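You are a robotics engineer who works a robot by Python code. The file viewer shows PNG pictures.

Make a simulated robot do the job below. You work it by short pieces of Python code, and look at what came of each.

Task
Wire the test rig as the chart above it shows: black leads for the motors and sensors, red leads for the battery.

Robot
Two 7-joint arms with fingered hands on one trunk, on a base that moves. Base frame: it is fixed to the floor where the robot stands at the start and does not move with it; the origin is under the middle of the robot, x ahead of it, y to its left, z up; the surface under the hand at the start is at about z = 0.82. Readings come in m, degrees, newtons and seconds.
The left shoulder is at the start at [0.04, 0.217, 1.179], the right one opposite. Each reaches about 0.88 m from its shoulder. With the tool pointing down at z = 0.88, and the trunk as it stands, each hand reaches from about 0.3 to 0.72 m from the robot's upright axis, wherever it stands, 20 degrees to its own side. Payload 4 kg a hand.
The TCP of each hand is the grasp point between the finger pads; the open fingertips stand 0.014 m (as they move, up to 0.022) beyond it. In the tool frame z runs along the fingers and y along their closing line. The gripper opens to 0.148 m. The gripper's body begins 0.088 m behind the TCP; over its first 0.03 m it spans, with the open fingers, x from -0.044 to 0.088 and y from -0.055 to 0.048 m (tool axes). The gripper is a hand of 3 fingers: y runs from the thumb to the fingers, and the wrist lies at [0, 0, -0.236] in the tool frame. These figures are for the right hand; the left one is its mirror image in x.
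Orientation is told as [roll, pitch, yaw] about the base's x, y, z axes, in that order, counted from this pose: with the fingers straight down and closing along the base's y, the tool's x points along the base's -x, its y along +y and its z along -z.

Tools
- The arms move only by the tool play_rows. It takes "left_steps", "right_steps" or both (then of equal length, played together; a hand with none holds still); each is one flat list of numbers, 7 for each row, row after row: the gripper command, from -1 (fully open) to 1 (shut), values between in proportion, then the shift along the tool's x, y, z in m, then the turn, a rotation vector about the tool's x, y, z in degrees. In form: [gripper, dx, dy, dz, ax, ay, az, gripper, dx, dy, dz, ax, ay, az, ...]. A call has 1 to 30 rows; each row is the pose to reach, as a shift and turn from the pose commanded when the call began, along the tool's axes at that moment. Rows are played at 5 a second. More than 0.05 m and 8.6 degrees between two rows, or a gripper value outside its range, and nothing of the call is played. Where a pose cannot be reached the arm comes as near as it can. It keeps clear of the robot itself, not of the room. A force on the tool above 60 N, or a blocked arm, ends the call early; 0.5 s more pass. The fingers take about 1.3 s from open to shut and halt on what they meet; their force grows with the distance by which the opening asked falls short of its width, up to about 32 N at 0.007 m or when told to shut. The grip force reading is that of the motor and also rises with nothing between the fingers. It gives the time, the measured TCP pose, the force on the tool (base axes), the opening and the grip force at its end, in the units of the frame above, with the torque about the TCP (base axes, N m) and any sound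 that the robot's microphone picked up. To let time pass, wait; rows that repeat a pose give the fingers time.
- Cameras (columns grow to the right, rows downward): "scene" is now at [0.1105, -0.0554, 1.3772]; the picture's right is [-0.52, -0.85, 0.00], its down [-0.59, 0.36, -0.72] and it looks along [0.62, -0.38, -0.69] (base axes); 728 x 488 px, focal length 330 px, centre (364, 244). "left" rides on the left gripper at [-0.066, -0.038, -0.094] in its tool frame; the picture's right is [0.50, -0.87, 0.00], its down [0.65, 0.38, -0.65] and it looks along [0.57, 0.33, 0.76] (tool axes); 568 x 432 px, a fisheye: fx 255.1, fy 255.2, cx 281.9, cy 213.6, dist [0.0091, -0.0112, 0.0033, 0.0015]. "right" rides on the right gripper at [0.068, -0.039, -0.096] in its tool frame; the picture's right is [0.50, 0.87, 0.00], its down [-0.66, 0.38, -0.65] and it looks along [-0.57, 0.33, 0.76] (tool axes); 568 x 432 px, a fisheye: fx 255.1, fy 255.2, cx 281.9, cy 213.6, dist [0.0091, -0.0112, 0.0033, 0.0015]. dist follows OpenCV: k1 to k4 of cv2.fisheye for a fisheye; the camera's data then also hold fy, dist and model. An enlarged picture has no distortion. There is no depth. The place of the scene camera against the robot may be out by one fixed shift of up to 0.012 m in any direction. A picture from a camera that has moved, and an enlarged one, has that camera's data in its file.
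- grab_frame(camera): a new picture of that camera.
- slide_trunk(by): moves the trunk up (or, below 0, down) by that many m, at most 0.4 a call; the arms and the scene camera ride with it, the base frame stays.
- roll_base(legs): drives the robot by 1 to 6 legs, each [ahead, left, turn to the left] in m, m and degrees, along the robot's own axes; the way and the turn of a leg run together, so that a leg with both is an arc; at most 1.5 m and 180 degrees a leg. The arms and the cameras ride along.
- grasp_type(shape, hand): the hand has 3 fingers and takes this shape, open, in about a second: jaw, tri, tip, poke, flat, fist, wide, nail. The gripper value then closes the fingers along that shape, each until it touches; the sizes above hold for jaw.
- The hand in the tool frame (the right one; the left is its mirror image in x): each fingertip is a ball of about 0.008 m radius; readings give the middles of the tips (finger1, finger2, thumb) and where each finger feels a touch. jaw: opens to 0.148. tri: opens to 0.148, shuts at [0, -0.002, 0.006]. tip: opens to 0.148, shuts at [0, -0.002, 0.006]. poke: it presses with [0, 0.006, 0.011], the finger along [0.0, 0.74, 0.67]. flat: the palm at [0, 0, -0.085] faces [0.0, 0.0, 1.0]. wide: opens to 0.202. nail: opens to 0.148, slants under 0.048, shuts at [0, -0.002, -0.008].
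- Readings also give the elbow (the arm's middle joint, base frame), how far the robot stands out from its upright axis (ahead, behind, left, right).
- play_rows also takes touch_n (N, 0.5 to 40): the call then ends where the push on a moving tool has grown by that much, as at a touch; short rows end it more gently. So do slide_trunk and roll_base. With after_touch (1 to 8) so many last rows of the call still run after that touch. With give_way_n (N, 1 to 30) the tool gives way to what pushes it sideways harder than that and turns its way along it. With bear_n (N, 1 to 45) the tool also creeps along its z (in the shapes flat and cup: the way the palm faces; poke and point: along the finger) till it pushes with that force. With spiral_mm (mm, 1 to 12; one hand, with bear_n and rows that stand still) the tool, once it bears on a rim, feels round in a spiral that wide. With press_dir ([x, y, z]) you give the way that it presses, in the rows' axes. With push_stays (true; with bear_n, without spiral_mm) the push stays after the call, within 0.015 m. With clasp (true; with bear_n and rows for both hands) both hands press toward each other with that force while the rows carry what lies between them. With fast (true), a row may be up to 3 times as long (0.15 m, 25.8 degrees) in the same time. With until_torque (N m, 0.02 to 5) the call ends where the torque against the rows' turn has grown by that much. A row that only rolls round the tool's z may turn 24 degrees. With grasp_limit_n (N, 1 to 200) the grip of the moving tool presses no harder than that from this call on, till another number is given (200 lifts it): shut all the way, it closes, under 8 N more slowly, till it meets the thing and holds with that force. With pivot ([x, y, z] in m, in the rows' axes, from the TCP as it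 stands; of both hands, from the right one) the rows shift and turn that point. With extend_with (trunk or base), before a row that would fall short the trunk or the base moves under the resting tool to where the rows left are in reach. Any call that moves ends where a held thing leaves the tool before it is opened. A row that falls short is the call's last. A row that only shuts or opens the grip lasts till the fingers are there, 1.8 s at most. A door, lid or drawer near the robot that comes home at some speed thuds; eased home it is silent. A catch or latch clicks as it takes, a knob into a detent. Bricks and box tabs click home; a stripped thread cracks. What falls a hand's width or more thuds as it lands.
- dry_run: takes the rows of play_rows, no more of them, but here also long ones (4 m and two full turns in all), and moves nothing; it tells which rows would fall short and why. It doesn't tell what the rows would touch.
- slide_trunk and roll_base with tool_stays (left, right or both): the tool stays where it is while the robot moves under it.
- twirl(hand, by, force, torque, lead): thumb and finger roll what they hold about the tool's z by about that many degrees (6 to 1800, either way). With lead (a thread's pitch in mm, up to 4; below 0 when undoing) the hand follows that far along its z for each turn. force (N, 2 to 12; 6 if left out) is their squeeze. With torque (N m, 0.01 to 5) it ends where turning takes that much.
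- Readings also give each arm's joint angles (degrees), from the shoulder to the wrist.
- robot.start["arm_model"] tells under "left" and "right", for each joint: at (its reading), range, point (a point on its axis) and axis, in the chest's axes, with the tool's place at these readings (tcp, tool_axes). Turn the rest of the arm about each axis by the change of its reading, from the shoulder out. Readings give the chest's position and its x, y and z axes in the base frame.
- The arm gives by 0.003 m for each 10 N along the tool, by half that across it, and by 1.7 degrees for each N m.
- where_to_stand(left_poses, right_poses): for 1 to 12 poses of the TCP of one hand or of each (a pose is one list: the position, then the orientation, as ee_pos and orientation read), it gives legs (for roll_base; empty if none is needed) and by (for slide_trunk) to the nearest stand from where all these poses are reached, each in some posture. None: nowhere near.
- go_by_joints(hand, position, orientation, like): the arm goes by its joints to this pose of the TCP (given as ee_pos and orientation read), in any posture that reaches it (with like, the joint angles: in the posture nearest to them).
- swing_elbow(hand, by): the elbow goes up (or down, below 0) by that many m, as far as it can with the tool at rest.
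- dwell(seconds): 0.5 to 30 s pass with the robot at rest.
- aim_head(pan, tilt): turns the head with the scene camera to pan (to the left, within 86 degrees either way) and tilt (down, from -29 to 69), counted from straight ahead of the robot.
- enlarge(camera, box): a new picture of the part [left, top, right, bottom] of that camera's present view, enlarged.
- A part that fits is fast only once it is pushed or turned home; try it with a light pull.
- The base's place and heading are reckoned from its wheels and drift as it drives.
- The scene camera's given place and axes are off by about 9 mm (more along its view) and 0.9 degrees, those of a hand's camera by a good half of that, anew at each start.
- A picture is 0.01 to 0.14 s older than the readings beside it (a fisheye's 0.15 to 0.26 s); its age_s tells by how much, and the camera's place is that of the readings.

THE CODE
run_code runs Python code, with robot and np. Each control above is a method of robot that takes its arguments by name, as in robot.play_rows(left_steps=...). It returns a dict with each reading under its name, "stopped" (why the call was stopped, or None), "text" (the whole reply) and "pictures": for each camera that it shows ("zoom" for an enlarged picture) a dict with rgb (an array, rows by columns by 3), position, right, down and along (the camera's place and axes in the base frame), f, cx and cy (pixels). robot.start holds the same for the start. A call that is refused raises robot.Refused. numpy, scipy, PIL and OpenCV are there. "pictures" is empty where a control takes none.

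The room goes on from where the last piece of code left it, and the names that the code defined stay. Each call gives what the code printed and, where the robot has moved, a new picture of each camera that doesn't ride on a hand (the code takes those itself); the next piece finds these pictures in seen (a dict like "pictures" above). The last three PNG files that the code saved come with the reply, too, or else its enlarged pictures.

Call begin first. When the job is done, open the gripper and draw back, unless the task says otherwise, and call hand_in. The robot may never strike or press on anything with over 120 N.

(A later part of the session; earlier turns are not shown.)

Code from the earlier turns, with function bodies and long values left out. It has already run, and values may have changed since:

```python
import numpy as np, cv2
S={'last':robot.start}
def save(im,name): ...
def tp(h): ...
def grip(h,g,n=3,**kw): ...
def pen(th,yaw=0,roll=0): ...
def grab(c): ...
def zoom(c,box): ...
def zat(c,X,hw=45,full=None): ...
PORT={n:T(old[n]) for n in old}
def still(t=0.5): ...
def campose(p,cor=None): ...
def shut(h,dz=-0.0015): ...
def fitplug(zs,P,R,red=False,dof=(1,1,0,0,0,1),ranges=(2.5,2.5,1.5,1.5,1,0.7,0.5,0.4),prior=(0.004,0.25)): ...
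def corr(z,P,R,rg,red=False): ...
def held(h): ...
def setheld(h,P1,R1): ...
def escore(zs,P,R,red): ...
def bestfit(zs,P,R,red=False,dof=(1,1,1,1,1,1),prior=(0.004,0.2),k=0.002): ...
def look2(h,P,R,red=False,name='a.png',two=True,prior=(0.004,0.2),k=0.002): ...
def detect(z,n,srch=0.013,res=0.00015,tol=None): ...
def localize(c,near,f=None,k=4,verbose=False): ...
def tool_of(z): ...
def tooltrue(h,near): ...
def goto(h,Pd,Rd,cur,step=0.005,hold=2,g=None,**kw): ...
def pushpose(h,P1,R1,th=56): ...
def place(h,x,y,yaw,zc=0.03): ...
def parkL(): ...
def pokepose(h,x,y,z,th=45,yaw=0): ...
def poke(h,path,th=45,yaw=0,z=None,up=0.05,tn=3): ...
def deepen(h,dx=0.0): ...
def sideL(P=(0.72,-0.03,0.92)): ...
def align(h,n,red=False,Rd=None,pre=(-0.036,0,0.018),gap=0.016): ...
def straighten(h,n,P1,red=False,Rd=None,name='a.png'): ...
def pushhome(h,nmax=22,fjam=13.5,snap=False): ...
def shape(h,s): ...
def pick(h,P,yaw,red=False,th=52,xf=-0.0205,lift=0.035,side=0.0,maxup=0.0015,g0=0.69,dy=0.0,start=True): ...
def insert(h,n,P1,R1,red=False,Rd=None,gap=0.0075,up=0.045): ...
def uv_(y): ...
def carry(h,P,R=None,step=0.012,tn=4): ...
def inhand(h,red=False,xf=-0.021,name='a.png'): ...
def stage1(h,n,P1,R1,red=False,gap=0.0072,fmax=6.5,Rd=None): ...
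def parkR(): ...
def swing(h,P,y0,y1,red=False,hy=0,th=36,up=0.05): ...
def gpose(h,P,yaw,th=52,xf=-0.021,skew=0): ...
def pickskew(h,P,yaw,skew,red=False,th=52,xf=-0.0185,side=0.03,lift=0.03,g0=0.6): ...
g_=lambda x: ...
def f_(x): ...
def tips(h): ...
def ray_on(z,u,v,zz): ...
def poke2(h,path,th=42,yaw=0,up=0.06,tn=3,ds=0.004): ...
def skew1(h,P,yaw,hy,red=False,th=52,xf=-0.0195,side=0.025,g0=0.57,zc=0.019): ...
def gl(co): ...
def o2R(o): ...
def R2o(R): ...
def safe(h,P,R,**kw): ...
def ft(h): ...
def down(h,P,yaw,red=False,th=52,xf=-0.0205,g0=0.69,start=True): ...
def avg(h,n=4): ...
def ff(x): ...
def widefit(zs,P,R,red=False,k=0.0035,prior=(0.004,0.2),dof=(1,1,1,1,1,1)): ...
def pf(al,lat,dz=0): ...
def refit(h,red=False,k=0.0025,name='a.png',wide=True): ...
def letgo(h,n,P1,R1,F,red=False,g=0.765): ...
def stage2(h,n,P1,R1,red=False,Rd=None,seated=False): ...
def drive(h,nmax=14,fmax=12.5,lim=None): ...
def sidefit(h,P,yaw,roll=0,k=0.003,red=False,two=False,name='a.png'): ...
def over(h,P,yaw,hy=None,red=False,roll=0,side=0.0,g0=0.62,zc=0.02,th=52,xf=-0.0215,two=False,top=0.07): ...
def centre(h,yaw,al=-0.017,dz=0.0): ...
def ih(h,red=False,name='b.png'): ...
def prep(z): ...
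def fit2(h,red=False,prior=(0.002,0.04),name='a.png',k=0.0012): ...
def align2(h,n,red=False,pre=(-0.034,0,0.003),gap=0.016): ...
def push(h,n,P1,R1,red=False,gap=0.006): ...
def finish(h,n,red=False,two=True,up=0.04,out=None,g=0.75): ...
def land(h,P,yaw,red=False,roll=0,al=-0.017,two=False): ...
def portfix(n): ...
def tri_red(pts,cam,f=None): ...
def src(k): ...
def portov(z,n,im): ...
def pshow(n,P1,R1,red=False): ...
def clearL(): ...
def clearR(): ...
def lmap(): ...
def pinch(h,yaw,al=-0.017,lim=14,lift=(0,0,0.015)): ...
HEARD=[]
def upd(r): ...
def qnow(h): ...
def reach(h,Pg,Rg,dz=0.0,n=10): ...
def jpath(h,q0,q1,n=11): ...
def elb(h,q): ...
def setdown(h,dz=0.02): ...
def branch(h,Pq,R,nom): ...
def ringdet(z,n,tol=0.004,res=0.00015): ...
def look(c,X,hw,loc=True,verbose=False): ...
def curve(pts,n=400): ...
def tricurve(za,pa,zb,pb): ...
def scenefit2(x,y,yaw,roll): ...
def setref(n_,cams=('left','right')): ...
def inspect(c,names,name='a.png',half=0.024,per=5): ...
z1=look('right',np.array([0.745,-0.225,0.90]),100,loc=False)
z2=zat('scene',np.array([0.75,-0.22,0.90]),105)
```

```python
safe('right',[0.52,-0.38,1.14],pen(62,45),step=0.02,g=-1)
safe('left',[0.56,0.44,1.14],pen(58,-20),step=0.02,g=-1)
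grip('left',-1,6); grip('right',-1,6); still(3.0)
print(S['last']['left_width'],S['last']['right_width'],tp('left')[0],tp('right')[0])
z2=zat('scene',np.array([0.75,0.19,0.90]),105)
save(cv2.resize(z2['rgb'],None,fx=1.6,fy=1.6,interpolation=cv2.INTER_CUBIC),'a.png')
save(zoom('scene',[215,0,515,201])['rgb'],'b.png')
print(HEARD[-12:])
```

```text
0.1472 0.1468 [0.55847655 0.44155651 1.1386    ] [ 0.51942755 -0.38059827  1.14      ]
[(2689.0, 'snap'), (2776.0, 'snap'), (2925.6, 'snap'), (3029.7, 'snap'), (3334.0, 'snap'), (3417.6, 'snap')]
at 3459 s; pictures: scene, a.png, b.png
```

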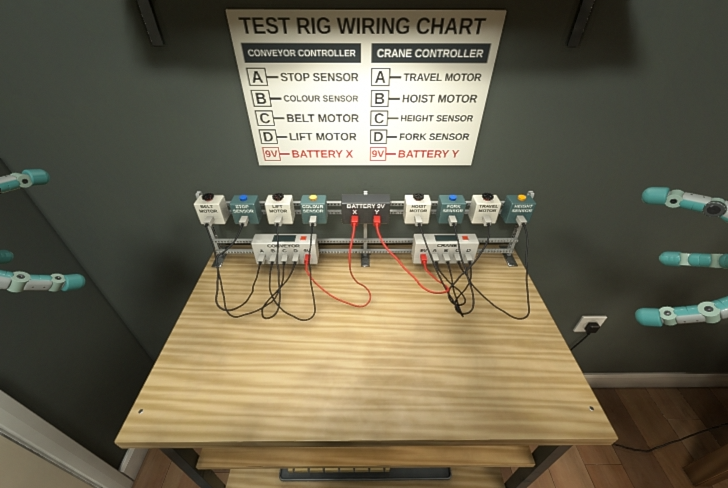

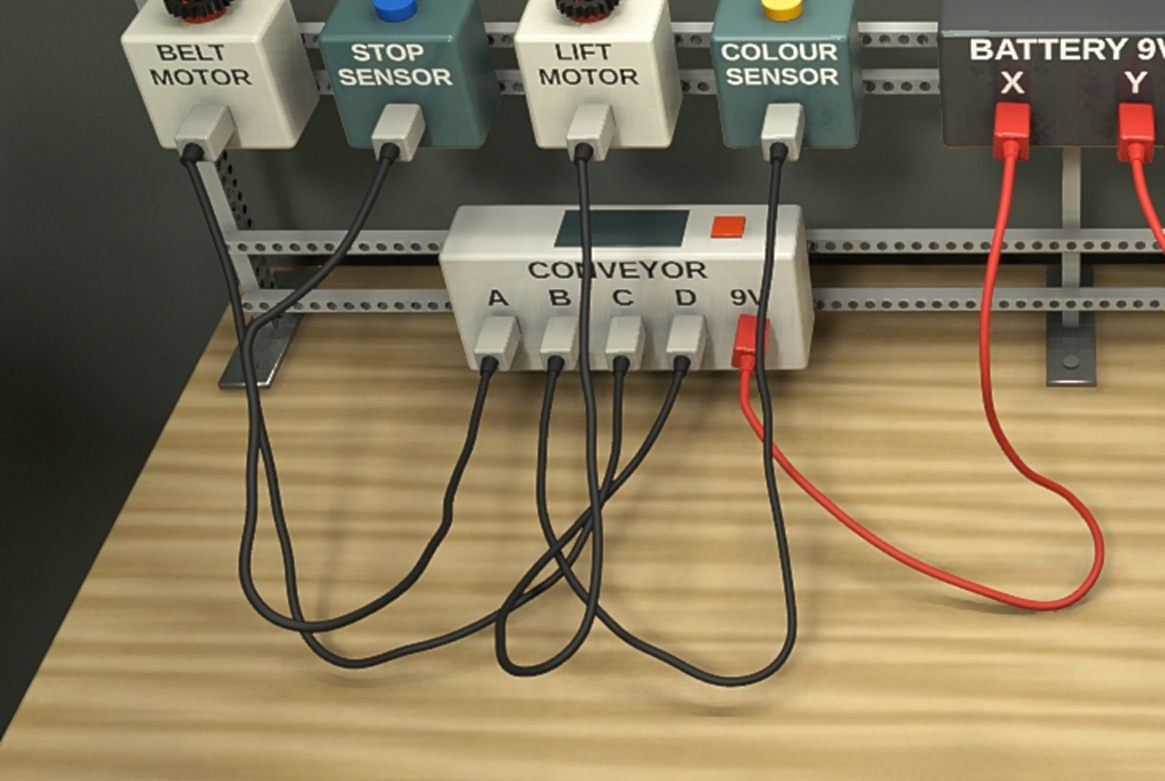

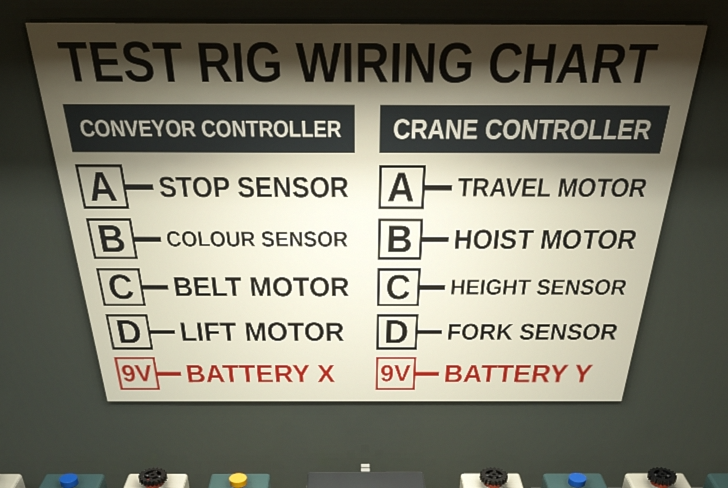

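Request:
hand_in()

```text
Handed in.
```

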